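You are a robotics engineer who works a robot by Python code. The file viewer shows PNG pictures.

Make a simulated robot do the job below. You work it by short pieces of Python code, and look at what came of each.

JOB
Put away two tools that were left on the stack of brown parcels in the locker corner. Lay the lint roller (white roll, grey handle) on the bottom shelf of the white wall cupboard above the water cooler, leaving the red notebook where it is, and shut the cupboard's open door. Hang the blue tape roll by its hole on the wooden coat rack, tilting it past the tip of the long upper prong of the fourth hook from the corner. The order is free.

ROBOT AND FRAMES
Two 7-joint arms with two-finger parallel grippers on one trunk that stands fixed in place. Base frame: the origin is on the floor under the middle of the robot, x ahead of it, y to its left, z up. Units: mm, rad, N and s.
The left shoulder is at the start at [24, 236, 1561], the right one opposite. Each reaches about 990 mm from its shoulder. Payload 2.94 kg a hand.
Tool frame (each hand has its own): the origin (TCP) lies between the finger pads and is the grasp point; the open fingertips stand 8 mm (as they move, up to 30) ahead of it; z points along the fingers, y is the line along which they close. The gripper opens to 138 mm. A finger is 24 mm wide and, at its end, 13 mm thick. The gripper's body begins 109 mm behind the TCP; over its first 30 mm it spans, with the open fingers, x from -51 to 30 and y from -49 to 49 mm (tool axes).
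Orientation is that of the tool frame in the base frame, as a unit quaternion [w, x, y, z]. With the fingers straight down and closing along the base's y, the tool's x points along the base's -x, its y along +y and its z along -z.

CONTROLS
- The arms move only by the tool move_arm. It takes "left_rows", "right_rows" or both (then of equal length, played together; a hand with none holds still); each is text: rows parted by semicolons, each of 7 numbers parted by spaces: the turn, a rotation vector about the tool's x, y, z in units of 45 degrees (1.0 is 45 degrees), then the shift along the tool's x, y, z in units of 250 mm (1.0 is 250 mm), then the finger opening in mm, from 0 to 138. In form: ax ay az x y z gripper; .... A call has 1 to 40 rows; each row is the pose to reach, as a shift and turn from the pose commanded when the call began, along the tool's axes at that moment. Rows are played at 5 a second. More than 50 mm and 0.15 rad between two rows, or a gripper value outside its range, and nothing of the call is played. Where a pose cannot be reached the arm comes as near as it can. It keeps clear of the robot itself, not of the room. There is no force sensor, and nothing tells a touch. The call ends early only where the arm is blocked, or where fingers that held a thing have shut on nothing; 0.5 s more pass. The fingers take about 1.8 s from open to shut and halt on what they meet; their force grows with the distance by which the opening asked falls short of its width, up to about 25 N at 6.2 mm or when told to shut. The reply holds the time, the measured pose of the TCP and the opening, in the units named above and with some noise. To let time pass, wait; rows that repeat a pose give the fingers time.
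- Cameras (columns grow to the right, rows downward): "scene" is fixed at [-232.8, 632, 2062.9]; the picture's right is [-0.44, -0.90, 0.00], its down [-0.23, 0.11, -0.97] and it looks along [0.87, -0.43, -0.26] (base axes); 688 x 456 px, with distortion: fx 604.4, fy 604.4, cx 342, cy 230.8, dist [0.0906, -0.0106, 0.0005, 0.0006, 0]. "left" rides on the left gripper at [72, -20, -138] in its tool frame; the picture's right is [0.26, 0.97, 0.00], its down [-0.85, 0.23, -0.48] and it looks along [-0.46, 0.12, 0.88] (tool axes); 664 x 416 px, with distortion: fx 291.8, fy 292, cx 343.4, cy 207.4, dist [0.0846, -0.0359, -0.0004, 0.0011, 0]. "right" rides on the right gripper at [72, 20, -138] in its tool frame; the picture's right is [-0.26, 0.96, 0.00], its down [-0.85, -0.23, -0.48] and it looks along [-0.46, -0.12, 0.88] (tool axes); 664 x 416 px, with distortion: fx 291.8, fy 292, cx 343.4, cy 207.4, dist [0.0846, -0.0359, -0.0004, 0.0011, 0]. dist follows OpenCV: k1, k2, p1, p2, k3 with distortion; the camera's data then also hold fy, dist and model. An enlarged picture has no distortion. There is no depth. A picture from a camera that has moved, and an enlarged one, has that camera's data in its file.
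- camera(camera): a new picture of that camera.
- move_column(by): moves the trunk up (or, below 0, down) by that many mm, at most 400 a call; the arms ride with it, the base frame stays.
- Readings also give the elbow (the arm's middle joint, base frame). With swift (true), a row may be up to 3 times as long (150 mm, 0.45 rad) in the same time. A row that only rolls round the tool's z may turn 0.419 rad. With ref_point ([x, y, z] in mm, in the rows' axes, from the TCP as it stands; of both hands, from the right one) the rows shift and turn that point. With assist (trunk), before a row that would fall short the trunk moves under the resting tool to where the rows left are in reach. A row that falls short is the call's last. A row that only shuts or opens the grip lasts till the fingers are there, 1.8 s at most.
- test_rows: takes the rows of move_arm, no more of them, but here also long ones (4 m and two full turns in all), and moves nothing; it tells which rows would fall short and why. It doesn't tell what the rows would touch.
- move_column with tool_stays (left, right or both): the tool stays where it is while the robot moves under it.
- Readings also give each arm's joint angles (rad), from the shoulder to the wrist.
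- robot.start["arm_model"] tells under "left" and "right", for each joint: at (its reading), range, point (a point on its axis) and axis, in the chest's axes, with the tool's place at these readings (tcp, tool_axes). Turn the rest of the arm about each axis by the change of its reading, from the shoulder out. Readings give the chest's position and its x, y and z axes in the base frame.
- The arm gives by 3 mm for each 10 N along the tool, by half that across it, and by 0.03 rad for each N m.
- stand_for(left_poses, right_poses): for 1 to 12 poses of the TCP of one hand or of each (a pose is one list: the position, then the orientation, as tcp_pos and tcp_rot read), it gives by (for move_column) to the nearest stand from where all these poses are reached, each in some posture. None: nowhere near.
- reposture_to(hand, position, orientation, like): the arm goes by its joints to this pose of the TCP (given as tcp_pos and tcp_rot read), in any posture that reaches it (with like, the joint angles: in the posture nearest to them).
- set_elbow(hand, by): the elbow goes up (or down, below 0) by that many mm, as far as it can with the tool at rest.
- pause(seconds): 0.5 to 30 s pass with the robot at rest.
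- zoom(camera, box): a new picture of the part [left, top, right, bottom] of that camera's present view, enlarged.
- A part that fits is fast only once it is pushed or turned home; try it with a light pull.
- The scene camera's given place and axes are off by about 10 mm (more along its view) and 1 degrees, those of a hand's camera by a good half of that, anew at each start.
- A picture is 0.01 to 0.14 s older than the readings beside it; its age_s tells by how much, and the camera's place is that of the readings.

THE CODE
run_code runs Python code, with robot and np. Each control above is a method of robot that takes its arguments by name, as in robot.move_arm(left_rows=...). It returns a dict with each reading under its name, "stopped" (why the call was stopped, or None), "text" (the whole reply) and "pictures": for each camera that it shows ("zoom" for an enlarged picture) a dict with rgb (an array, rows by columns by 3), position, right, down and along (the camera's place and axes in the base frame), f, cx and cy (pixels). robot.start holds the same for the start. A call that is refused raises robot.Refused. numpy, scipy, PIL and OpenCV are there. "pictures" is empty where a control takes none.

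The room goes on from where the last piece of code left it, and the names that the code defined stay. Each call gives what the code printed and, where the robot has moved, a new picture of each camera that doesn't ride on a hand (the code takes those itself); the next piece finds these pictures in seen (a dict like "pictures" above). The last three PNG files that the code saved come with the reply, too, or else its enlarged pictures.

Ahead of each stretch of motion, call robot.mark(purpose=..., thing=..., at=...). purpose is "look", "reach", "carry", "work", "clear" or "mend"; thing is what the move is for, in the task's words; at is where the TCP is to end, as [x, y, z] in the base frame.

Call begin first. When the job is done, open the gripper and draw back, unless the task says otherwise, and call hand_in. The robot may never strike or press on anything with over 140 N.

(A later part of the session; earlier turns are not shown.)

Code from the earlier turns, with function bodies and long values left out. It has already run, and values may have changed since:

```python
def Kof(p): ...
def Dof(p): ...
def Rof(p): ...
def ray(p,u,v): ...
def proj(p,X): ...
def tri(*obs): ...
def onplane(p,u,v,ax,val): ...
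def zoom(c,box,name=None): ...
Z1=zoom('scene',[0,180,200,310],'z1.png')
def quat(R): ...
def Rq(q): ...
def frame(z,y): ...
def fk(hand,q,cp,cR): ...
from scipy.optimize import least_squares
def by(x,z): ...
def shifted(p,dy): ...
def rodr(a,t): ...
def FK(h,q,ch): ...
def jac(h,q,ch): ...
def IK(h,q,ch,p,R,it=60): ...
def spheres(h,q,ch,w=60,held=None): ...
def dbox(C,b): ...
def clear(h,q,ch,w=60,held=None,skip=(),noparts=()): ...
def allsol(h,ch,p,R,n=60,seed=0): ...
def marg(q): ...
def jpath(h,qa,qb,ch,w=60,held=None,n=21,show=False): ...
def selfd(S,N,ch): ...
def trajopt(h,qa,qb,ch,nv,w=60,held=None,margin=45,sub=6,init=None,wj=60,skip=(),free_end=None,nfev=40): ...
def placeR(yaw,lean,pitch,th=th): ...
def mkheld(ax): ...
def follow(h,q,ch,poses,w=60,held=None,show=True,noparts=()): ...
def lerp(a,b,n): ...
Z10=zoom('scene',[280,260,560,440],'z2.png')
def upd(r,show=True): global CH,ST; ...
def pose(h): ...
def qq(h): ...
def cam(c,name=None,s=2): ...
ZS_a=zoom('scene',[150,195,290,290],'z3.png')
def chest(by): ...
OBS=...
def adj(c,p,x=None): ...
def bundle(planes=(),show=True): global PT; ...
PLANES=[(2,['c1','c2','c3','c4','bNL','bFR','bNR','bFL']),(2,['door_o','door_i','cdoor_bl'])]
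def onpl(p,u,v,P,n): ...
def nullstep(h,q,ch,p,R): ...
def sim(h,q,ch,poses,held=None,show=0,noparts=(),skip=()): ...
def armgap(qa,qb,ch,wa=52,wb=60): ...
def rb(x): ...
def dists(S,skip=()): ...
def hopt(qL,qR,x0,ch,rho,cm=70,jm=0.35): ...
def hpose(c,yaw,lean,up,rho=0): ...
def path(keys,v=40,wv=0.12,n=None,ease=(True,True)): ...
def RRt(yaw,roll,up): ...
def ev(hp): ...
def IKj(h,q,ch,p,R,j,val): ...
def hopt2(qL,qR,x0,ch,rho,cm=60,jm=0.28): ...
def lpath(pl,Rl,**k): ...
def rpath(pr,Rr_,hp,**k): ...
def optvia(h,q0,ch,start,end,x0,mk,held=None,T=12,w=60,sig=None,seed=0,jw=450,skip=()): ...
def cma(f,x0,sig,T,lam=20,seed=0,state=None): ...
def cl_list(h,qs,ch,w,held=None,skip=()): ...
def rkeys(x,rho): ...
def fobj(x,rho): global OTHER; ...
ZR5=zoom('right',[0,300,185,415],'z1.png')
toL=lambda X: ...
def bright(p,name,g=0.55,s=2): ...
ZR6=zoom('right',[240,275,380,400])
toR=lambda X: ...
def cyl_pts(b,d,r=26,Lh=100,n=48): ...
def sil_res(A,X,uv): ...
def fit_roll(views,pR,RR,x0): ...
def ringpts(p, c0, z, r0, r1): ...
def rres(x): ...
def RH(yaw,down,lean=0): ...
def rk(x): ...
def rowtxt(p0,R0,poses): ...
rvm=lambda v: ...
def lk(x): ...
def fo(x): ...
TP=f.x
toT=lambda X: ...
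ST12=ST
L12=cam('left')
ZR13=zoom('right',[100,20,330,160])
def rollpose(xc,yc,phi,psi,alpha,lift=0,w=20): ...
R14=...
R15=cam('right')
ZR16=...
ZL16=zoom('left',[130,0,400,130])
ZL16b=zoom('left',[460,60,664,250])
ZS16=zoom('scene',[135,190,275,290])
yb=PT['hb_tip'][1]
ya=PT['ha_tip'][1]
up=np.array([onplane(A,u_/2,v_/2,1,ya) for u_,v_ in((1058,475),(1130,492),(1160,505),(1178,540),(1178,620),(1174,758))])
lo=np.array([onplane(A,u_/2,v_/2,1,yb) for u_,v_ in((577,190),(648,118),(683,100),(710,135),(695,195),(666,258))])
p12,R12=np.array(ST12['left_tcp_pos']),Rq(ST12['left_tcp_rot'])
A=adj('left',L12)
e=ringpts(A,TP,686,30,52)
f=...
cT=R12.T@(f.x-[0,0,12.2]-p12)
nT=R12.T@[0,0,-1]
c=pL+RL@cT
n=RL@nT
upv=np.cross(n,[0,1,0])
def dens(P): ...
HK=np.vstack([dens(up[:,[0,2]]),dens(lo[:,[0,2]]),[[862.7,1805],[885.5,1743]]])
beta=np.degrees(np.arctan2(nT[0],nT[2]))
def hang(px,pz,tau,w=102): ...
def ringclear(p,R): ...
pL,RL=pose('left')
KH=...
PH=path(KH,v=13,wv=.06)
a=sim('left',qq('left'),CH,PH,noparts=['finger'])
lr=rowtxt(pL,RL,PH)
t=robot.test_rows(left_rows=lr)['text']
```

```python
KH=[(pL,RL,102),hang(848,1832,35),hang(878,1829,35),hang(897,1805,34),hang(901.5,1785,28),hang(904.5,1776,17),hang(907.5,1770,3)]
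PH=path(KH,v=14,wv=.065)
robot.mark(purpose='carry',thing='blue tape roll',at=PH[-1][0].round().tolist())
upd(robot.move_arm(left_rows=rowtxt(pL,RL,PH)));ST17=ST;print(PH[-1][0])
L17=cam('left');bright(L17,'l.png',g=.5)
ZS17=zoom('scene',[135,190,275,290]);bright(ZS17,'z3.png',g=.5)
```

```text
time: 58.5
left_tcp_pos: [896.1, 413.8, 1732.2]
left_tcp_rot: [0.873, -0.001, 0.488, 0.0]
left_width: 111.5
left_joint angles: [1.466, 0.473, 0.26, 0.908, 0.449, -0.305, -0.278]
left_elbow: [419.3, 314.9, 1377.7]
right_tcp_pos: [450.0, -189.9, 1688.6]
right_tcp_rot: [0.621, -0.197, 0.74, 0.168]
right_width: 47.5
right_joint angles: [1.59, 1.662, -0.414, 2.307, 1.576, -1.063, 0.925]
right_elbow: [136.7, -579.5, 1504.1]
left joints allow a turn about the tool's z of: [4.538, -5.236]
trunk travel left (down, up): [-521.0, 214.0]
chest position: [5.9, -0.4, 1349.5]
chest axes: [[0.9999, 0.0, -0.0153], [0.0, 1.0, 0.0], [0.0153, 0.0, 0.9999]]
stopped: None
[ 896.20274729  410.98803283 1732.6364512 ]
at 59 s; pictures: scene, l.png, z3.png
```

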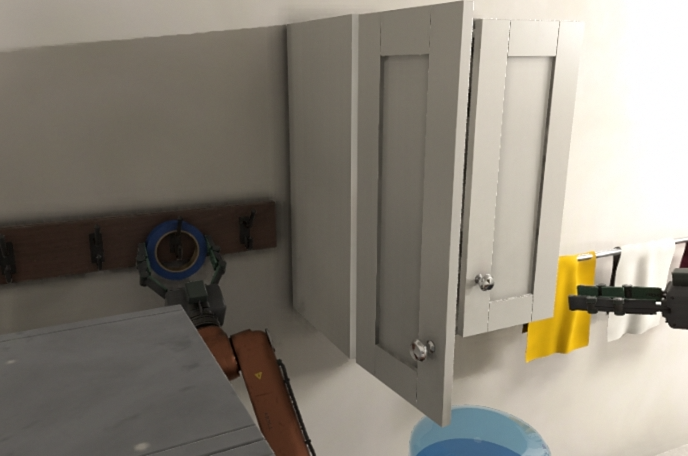

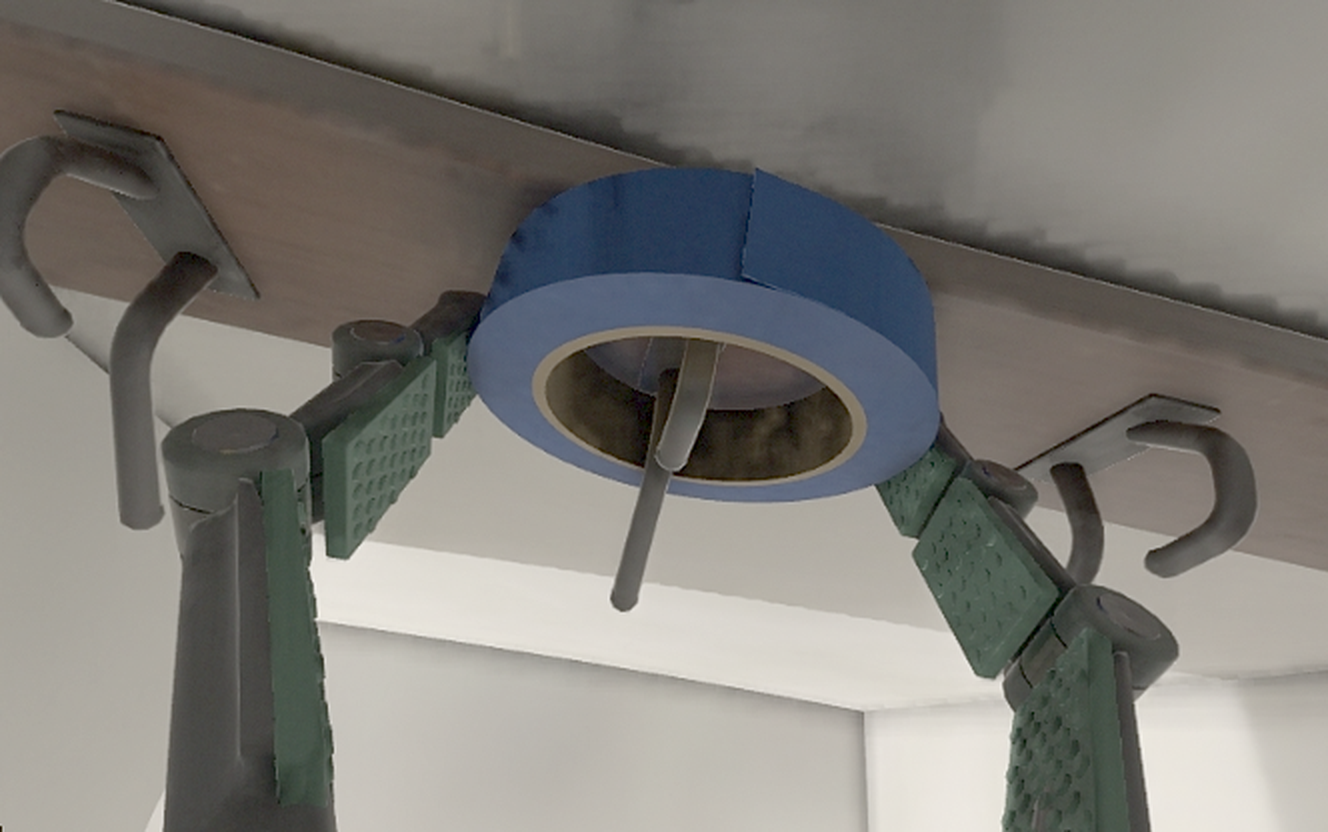

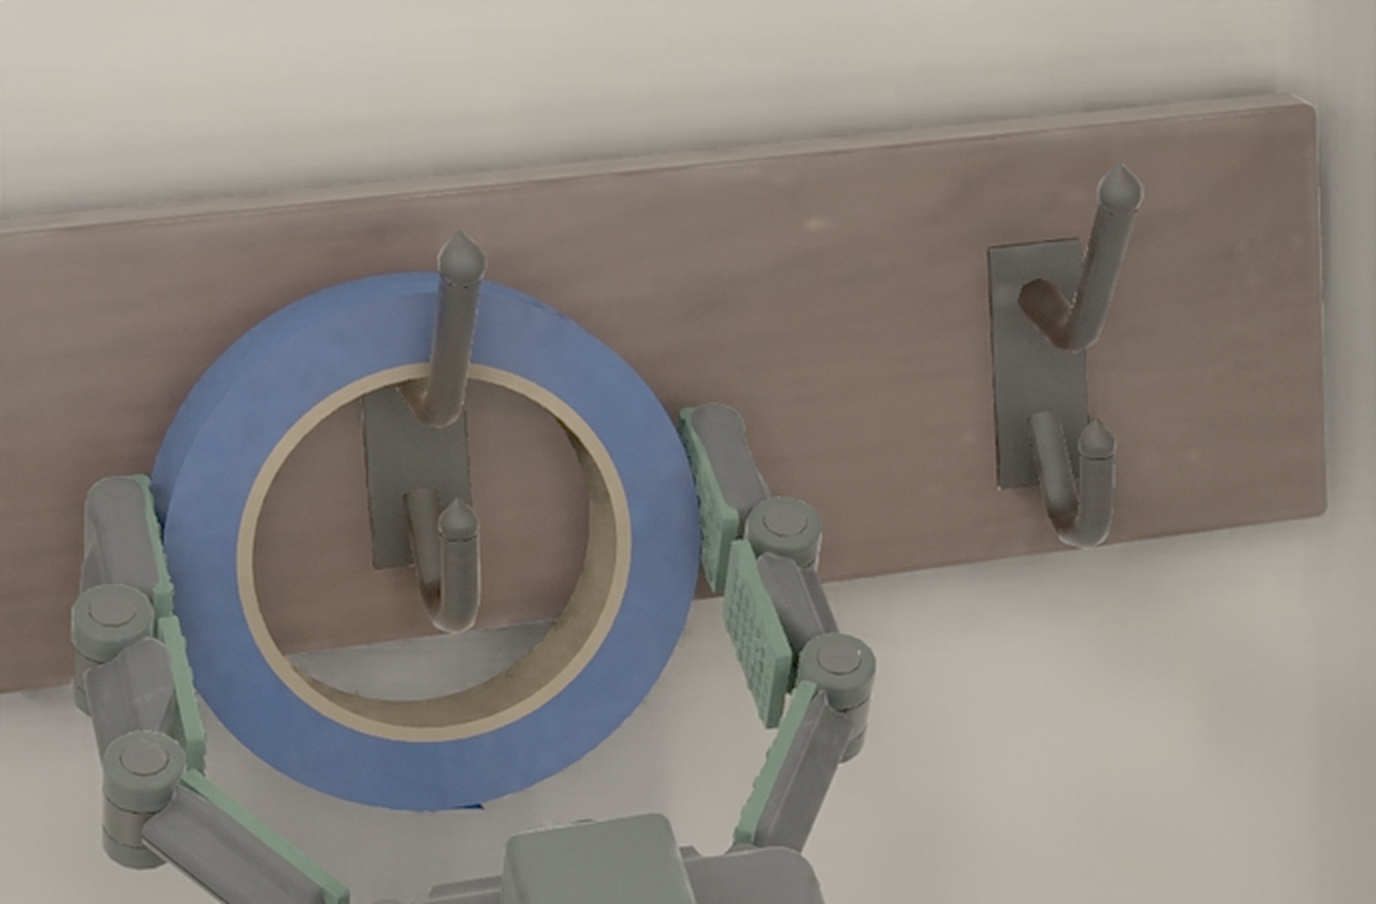

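```python
print('hinge inner corner',tri((adj('right',ZR16),1238/2,55/2),(adj('right',ZR5),513,96),(adj('right',R15),1091/2,85/2)),'outer',onplane(adj('scene',Z10),187,258,2,1553.7),PT['door_o'],PT['door_i'],PT['cdoor_bl'],tri((adj('right',ZR16),183/2,234/2),(adj('right',R14),168/2,313/2),(adj('right',ZR13),63/2,67/2)))
H2=np.array([650.5,156,0]);WD=14
def push(th,head,up_,z,delta=0,r=210):
    t=np.radians(th);u_=np.array([-np.sin(t),-np.cos(t),0]);n=np.array([-np.cos(t),np.sin(t),0]);R=RH(head,-up_)
    C=np.array([[x_,y_,22.5] for x_ in(-7,7) for y_ in(-(WD/2+6.5),WD/2+6.5)])@R.T
    c=C.mean(0);p=H2+[0,0,z]+r*u_-c;p=p+n*(delta+6-((p+C-H2)@n).min());return(p,R,WD)
pL,RL=pose('left');g=pL+[0,-2,-1.5]
for z,up_,h0,h1 in((1800,15,-30,-20),(1850,15,-30,-25),(1800,25,-35,-25)):
    KD=[(g,RL,138),(g-50*RL[:,2],RL,138),([680,360,z-50],RH(-10,-22),60),push(85.5,h0,up_,z,15)]
    PD=path(KD,v=42);PP=path([push(85.5,h0,up_,z,15)]+[push(t,h0+(h1-h0)*(1-t/85.5),up_,z) for t in(85.5,70,55,40,25,12)]+[push(0,h1,up_,z,-1.5)],v=22)
    a=sim('left',qq('left'),CH,PD,noparts=['finger']);b=sim('left',a[0][-1],CH,PP,skip=['door','knob'],noparts=['finger'],show=4);print(z,a[1:],b[1:],min(armgap(q,qq('right'),CH)[0] for q in b[0]),round(min(selfd(*spheres('left',q,CH),CH).min() for q in b[0])),len(PD),len(PP))
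    print(robot.test_rows(left_rows=rowtxt(pL,RL,PD+PP))['text'])
```

```text
hinge inner corner (array([ 650.4,  141.9, 1553.5]), [1.2, 1.1, 1.9]) outer [ 647.7  158.4 1553.7] [ 412.88452112  137.08270535 1552.47590611] [ 414.18716796  120.58505116 1552.49710816] [ 649.02241274  -82.31182585 1552.70186189] (array([ 649.2,  -81. , 1553. ]), [0.3, 0.4, 0.3])
[ 1.53  0.78  0.11  2.32  0.87 -1.69  0.77] 0.19 0 [ 420.  176. 1794.] [ 381.  404. 1434.] (6, 'lhandle', 'upper')
[ 1.63  0.76 -0.17  2.31  0.69 -1.66  0.93] 0.21 0 [ 431.   99. 1794.] [ 385.  380. 1462.] (41, 'lhandle', 'upper')
[ 1.7   0.65 -0.39  2.18  0.48 -1.61  0.98] 0.33 0 [ 472.   27. 1794.] [ 399.  330. 1472.] (89, 'lhandle', 'upper')
[ 1.72  0.56 -0.53  1.98  0.33 -1.47  0.99] 0.53 0 [ 538.  -24. 1794.] [ 407.  294. 1469.] (119, 'lhandle', 'upper')
[ 1.72  0.51 -0.6   1.76  0.24 -1.31  0.98] 0.69 0 [ 612.  -46. 1794.] [ 411.  274. 1463.] (121, 'cknob', 'cam')
[ 1.72  0.51 -0.61  1.74  0.23 -1.3   0.98] 0.71 0 [ 619.  -47. 1794.] [ 411.  273. 1463.] (115, 'cknob', 'cam')
1800 ((12, 'lhandle', 'upper'), 0.19, 0) ((6, 'lhandle', 'upper'), 0.19, 0) 97 118 16 18
every row is in reach
[ 1.66  0.77  0.09  2.18  0.87 -1.7   0.72] 0.31 0 [ 420.  176. 1844.] [ 378.  387. 1476.] (45, 'lhandle', 'upper')
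[ 1.73  0.74 -0.15  2.16  0.73 -1.64  0.86] 0.35 0 [ 431.  100. 1844.] [ 380.  364. 1496.] (72, 'locker', 'upper')
[ 1.78  0.64 -0.33  2.05  0.56 -1.56  0.9 ] 0.45 0 [ 473.   28. 1844.] [ 392.  319. 1501.] (113, 'lhandle', 'upper')
[ 1.79  0.55 -0.45  1.86  0.43 -1.41  0.9 ] 0.6 0 [ 538.  -23. 1844.] [ 401.  284. 1494.] (139, 'lhandle', 'upper')
[ 1.78  0.5  -0.51  1.65  0.36 -1.23  0.87] 0.78 0 [ 612.  -44. 1844.] [ 405.  265. 1487.] (131, 'cknob', 'cam')
[ 1.78  0.49 -0.51  1.63  0.36 -1.21  0.87] 0.79 0 [ 619.  -45. 1844.] [ 405.  263. 1486.] (125, 'cknob', 'cam')
1850 ((52, 'locker', 'wrist'), 0.23, 0) ((45, 'lhandle', 'upper'), 0.31, 0) 114 145 16 18
every row is in reach
[ 1.47  0.47  0.26  2.38  0.68 -1.66  0.55] 0.13 0 [ 422.  177. 1790.] [ 417.  313. 1377.] (87, 'lhandle', 'upper')
[ 1.51  0.39  0.01  2.35  0.43 -1.63  0.62] 0.16 0 [ 433.  101. 1790.] [ 422.  271. 1381.] (129, 'lhandle', 'upper')
[ 1.52  0.28 -0.17  2.21  0.19 -1.52  0.63] 0.3 0 [ 474.   29. 1790.] [ 423.  226. 1371.] (146, 'bottle', 'upper')
[ 1.51  0.22 -0.27  2.    0.05 -1.33  0.65] 0.52 0 [ 539.  -23. 1790.] [ 421.  202. 1360.] (116, 'bottle', 'fore')
[ 1.51  0.19 -0.3   1.77 -0.02 -1.13  0.66] 0.6 0 [ 612.  -45. 1790.] [ 420.  193. 1357.] (90, 'bottle', 'fore')
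[ 1.51  0.19 -0.3   1.75 -0.03 -1.12  0.66] 0.59 0 [ 619.  -45. 1790.] [ 420.  192. 1358.] (88, 'bottle', 'fore')
1800 ((53, 'locker', 'wrist'), 0.13, 0) ((87, 'lhandle', 'upper'), 0.13, 0) 105 121 16 18
every row is in reach
at 59 s; pictures: scene
```

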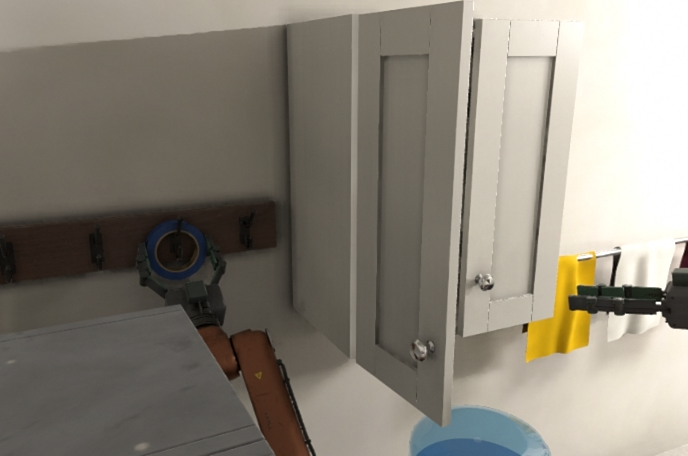

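```python
H2=np.array([649.5,157,0]);z,up_,h0,h1=1825,25,-35,-22
KD=[(g,RL,138),(g-50*RL[:,2],RL,138),([680,345,z-55],RH(-12,-27),70),push(85.2,h0,up_,z,14)]
PD=[(g,RL,102),(g,RL,138)]+path(KD,v=42)
a=sim('left',qq('left'),CH,PD,noparts=['finger']);print(a[1:],[clear('left',q,CH,p[2])[0] for q,p in zip(a[0],PD)])
lr=rowtxt(pL,RL,PD);t=robot.test_rows(left_rows=lr)['text'];print(t)
if t.startswith('every') and a[1][0]>35:
    robot.mark(purpose='reach',thing='cupboard door',at=PD[-1][0].round().tolist())
    upd(robot.move_arm(left_rows=lr));print(PD[-1][0])
    L18=cam('left');bright(L18,'l.png',g=.6)
    ZS18=zoom('scene',[135,190,275,290]);bright(ZS18,'z3.png',g=.5,s=1)
```

```text
((61, 'locker', 'wrist'), 0.2, 0) [6, 6, 16, 39, 77, 84, 80, 67, 61, 66, 73, 75, 78, 66, 50, 32, 18, 11]
every row is in reach
time: 63.1
left_tcp_pos: [421.3, 183.2, 1814.7]
left_tcp_rot: [0.805, 0.162, 0.511, -0.254]
left_width: 14.6
left_joint angles: [1.56, 0.412, 0.304, 2.316, 0.653, -1.726, 0.471]
left_elbow: [419.6, 281.8, 1403.0]
right_tcp_pos: [449.6, -190.0, 1688.7]
right_tcp_rot: [0.621, -0.197, 0.74, 0.167]
right_width: 47.5
right_joint angles: [1.607, 1.667, -0.433, 2.306, 1.58, -1.056, 0.923]
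right_elbow: [137.9, -582.6, 1505.8]
left joints allow a turn about the tool's z of: [4.538, -2.967]
trunk travel left (down, up): [-521.0, 214.0]
chest position: [5.7, 0.3, 1349.8]
chest axes: [[0.9999, 0.0, -0.0152], [0.0, 1.0, 0.0], [0.0152, 0.0, 0.9999]]
stopped: None
[ 420.8325064   183.27630301 1815.49108911]
at 63 s; pictures: scene, l.png, z3.png
```

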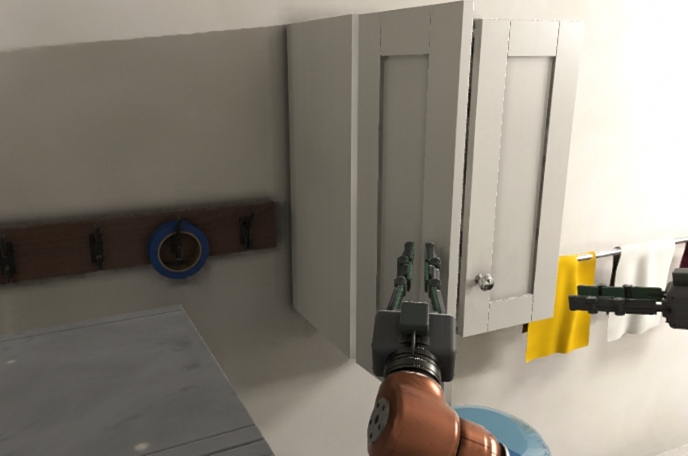

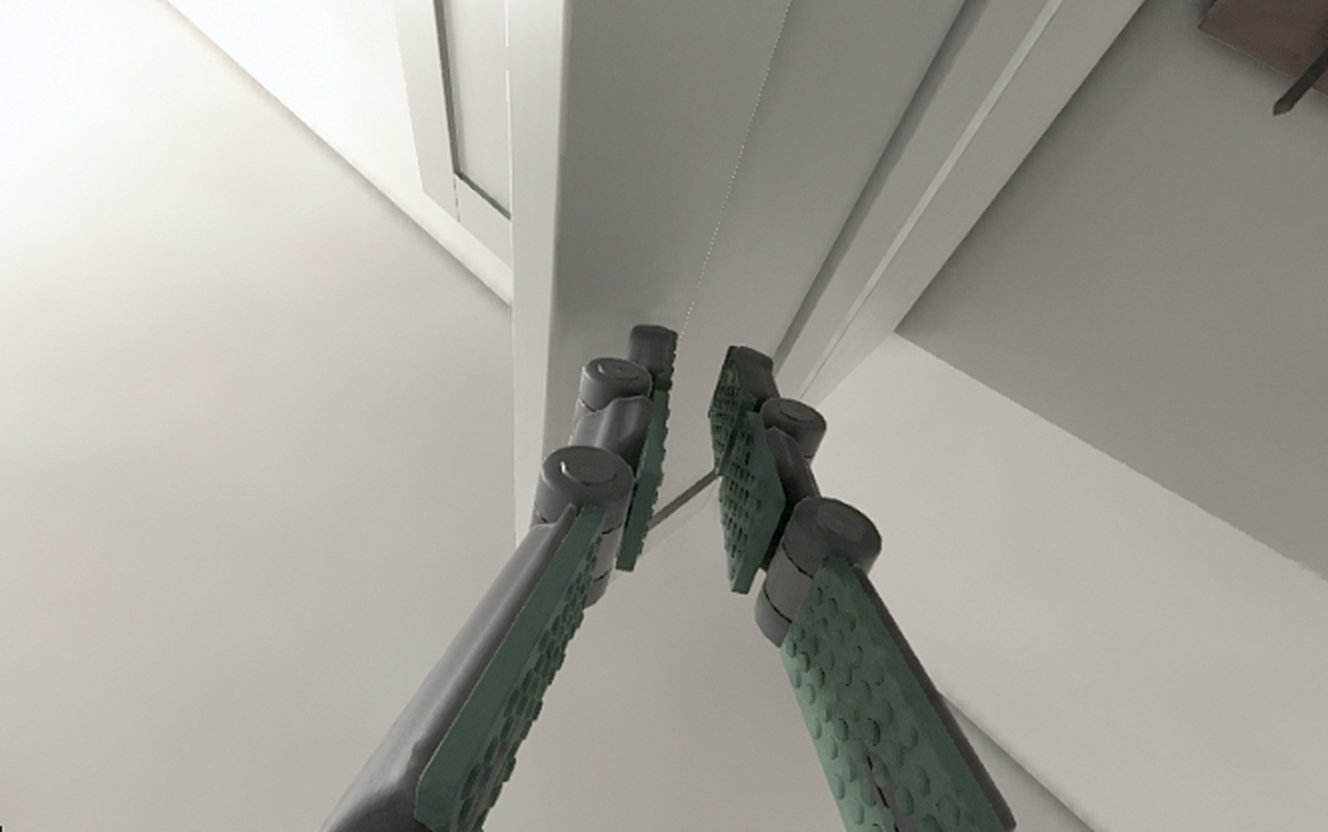

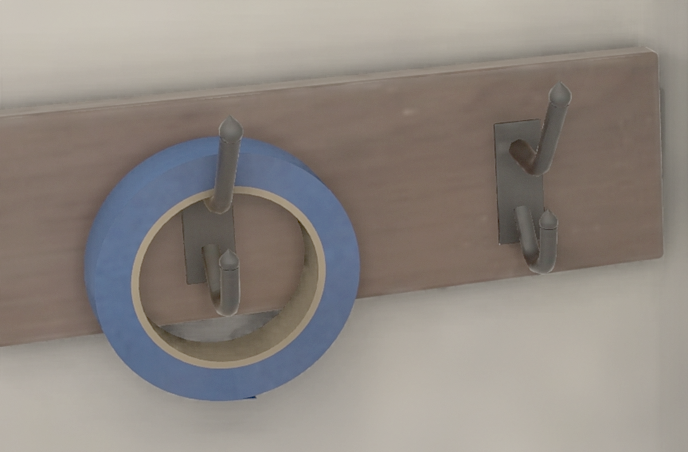

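```python
pL,RL=pose('left');toT=lambda X:(RL.T@(np.array(X)-pL)).round(1);A=adj('left',L18)
print([toT(onpl(A,u_/2,v_/2,pL+RL[:,0]*x_,RL[:,0])) for u_,v_,x_ in((677,335,12),(730,347,12),(710,412,-12))])
K1=[(pL,RL,WD)]+[push(t,h0+(h1-h0)*(1-t/85.2),up_,z,r=210+7*(1-t/85.2)) for t in(80,67,54,41,28,15,6)]
last=push(0,h1,up_,z,-1.5,r=217)
PP=path(K1,v=22,ease=(True,False));e0=PP[-1]
PP+=[(*lerp(e0,last,100)[i],WD) for i in(51,83,99)]
b=sim('left',qq('left'),CH,PP,skip=['door','knob'],noparts=['finger']);print(len(PP),b[1:],min(armgap(q,qq('right'),CH)[0] for q in b[0]),last[0])
lr=rowtxt(pL,RL,PP);t=robot.test_rows(left_rows=lr)['text'];print(t)
if t.startswith('every') and b[1][0]>35:
    robot.mark(purpose='work',thing='cupboard door',at=last[0].round().tolist())
    upd(robot.move_arm(left_rows=lr))
    L19=cam('left');bright(L19,'l.png',g=.9);R19=cam('right');bright(R19,'r.png',g=.9)
    ZS19=zoom('scene',[330,0,600,130]);bright(ZS19,'z3.png',g=1)
```

```text
[array([12. , -7.5, 25.9]), array([12. ,  8.4, 26.6]), array([-12. ,   9.2,  30.1])]
19 ((92, 'cknob', 'cam'), 0.19, 0) 93 [ 618.29283337  -52.36105036 1815.49108911]
every row is in reach
time: 67.3
left_tcp_pos: [613.0, -53.5, 1813.9]
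left_tcp_rot: [0.829, 0.104, 0.525, -0.162]
left_width: 14.5
left_joint angles: [1.585, 0.152, -0.29, 1.679, -0.087, -1.145, 0.648]
left_elbow: [417.0, 170.1, 1380.5]
right_tcp_pos: [447.9, -191.6, 1688.9]
right_tcp_rot: [0.621, -0.197, 0.74, 0.168]
right_width: 47.5
right_joint angles: [1.604, 1.67, -0.433, 2.309, 1.58, -1.052, 0.925]
right_elbow: [136.8, -583.1, 1508.9]
left joints allow a turn about the tool's z of: [5.76, -2.967]
trunk travel left (down, up): [-521.0, 214.0]
chest position: [5.1, 0.4, 1350.7]
chest axes: [[0.9999, 0.0001, -0.0141], [-0.0001, 1.0, 0.0001], [0.0141, -0.0001, 0.9999]]
stopped: None
at 67 s; pictures: scene, l.png, r.png, z3.png
```

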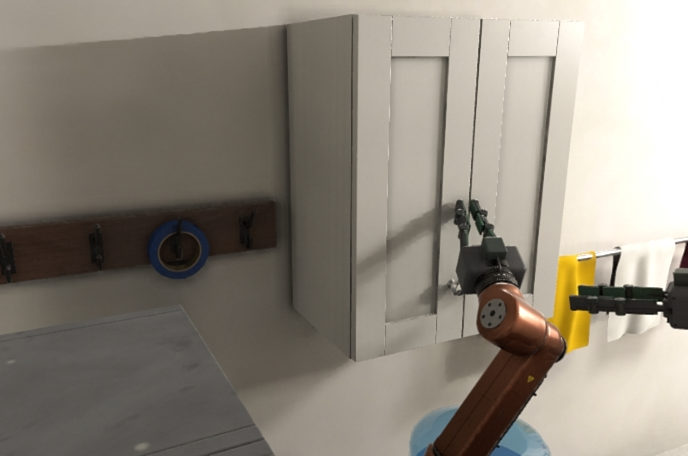

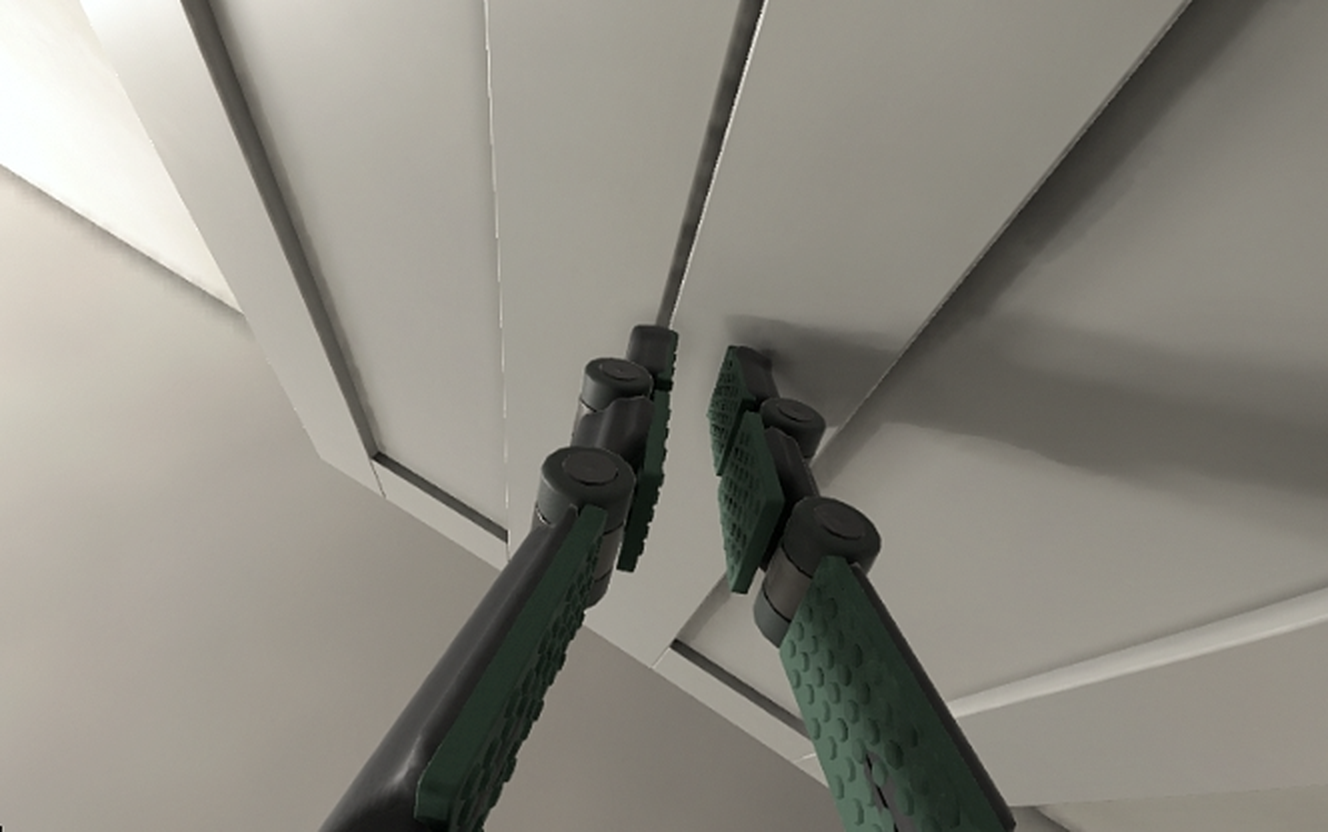

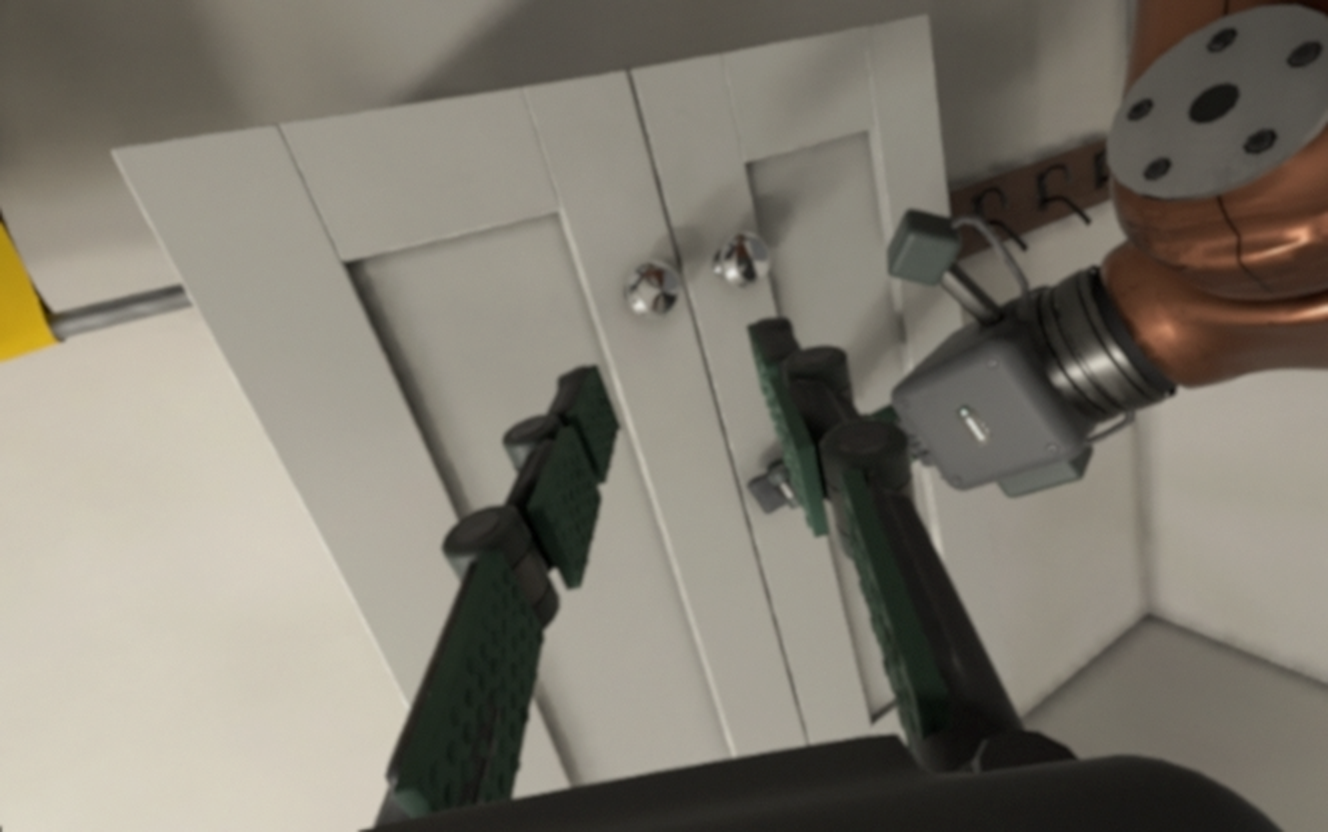

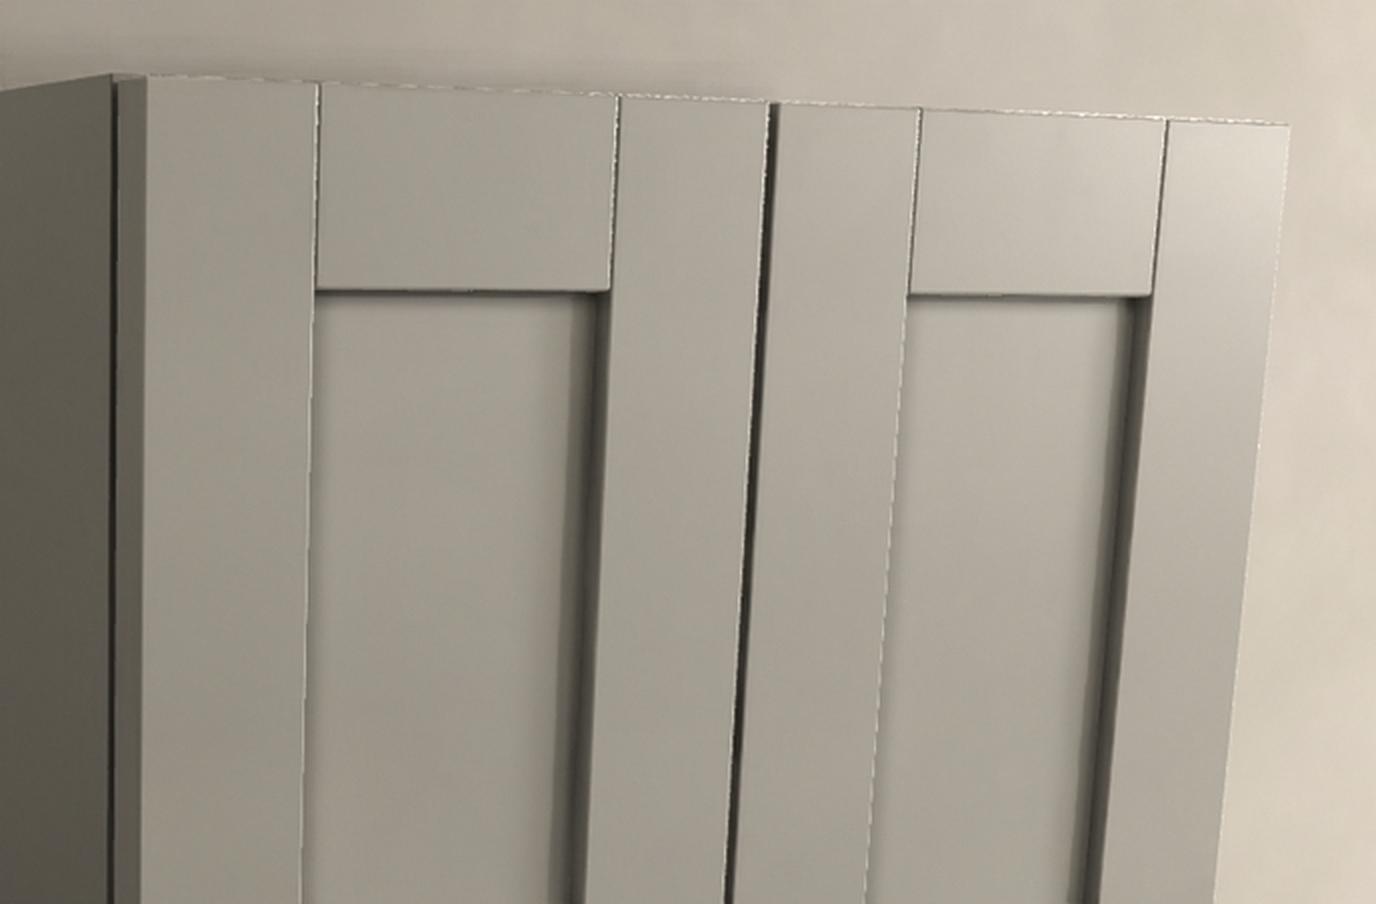

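```python
pL,RL=pose('left');E=pL+[-125,55,-20]
PE=path([(pL,RL,14),(E,RL,110)],v=28)
print(sim('left',qq('left'),CH,PE,skip=['door','knob'],noparts=['finger'])[1:])
robot.mark(purpose='clear',thing='cupboard door',at=E.round().tolist())
upd(robot.move_arm(left_rows=rowtxt(pL,RL,PE)))
ZS20=zoom('scene',[330,0,600,130]);bright(ZS20,'z1.png',g=1,s=1)
ZS21=zoom('scene',[135,190,275,290]);bright(ZS21,'z2.png',g=.5,s=1)
R20=cam('right');bright(R20,'r.png',g=.9)
print(np.abs(ZS20['rgb'].astype(float)-ZS19['rgb']).mean(),np.abs(ZS21['rgb'].astype(float)-ZS18['rgb']).mean())
```

```text
((92, 'bottle', 'fore'), 0.41, 0)
time: 69.2
left_tcp_pos: [490.8, -0.1, 1793.4]
left_tcp_rot: [0.828, 0.104, 0.527, -0.161]
left_width: 109.6
left_joint angles: [1.566, 0.185, -0.265, 2.1, -0.038, -1.538, 0.602]
left_elbow: [418.5, 185.4, 1378.5]
right_tcp_pos: [448.3, -190.4, 1689.1]
right_tcp_rot: [0.621, -0.197, 0.74, 0.168]
right_width: 47.5
right_joint angles: [1.602, 1.67, -0.433, 2.313, 1.576, -1.051, 0.929]
right_elbow: [136.8, -583.1, 1508.9]
left joints allow a turn about the tool's z of: [5.411, -2.967]
trunk travel left (down, up): [-521.0, 214.0]
chest position: [4.8, -0.5, 1351.6]
chest axes: [[0.9999, 0.0, -0.0146], [0.0, 1.0, 0.0002], [0.0146, -0.0002, 0.9999]]
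stopped: None
0.8453642724840502 6.144622093023256
at 69 s; pictures: scene, z1.png, z2.png, r.png
```

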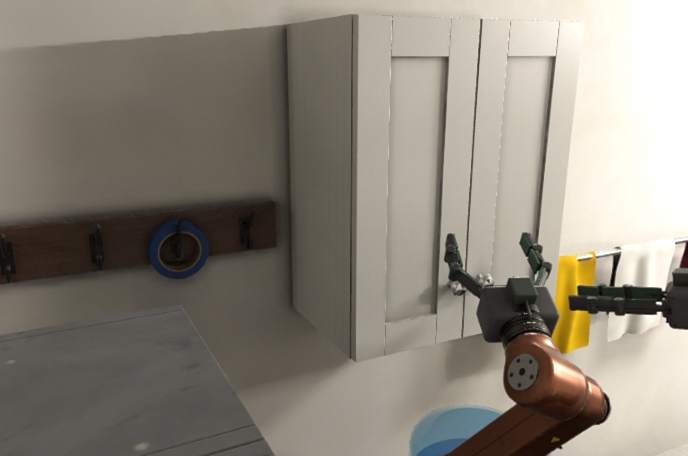

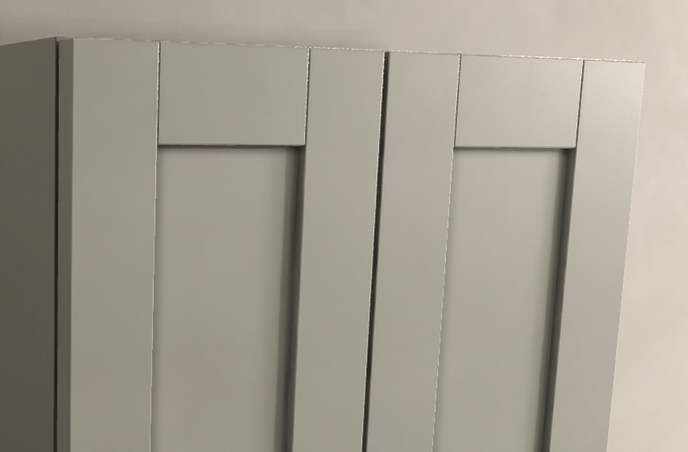

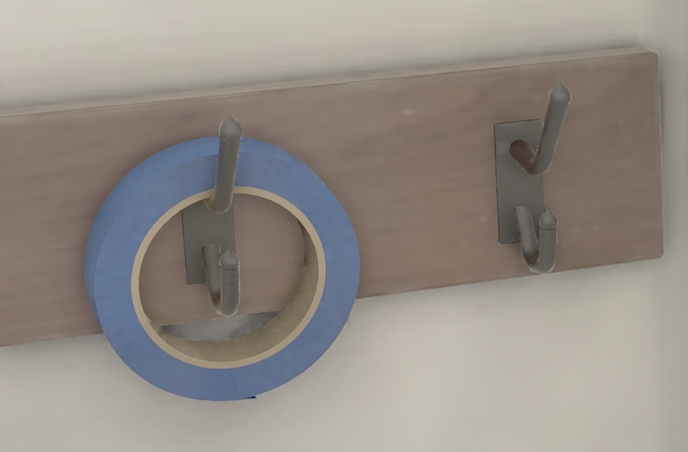

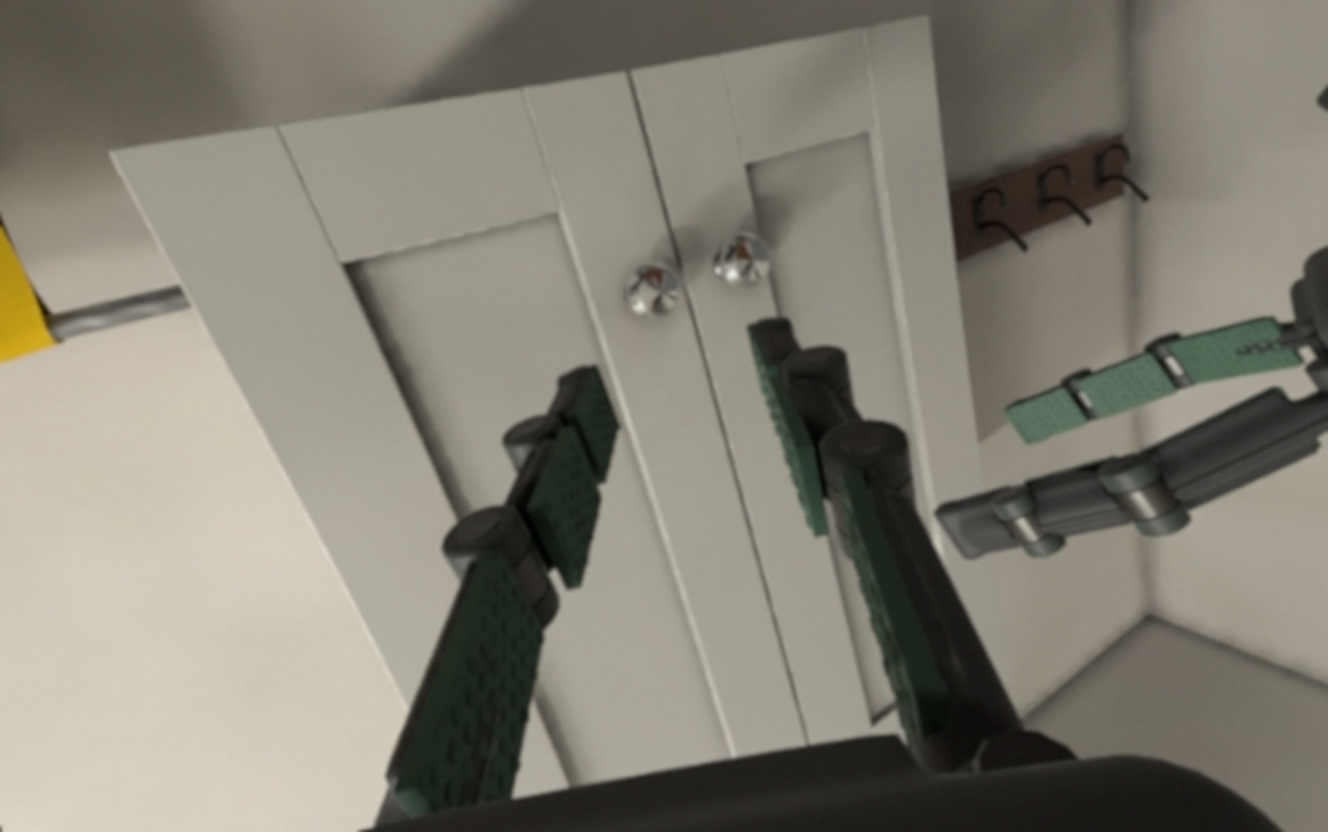

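Request:
hand_in()

```text
Handed in.
```

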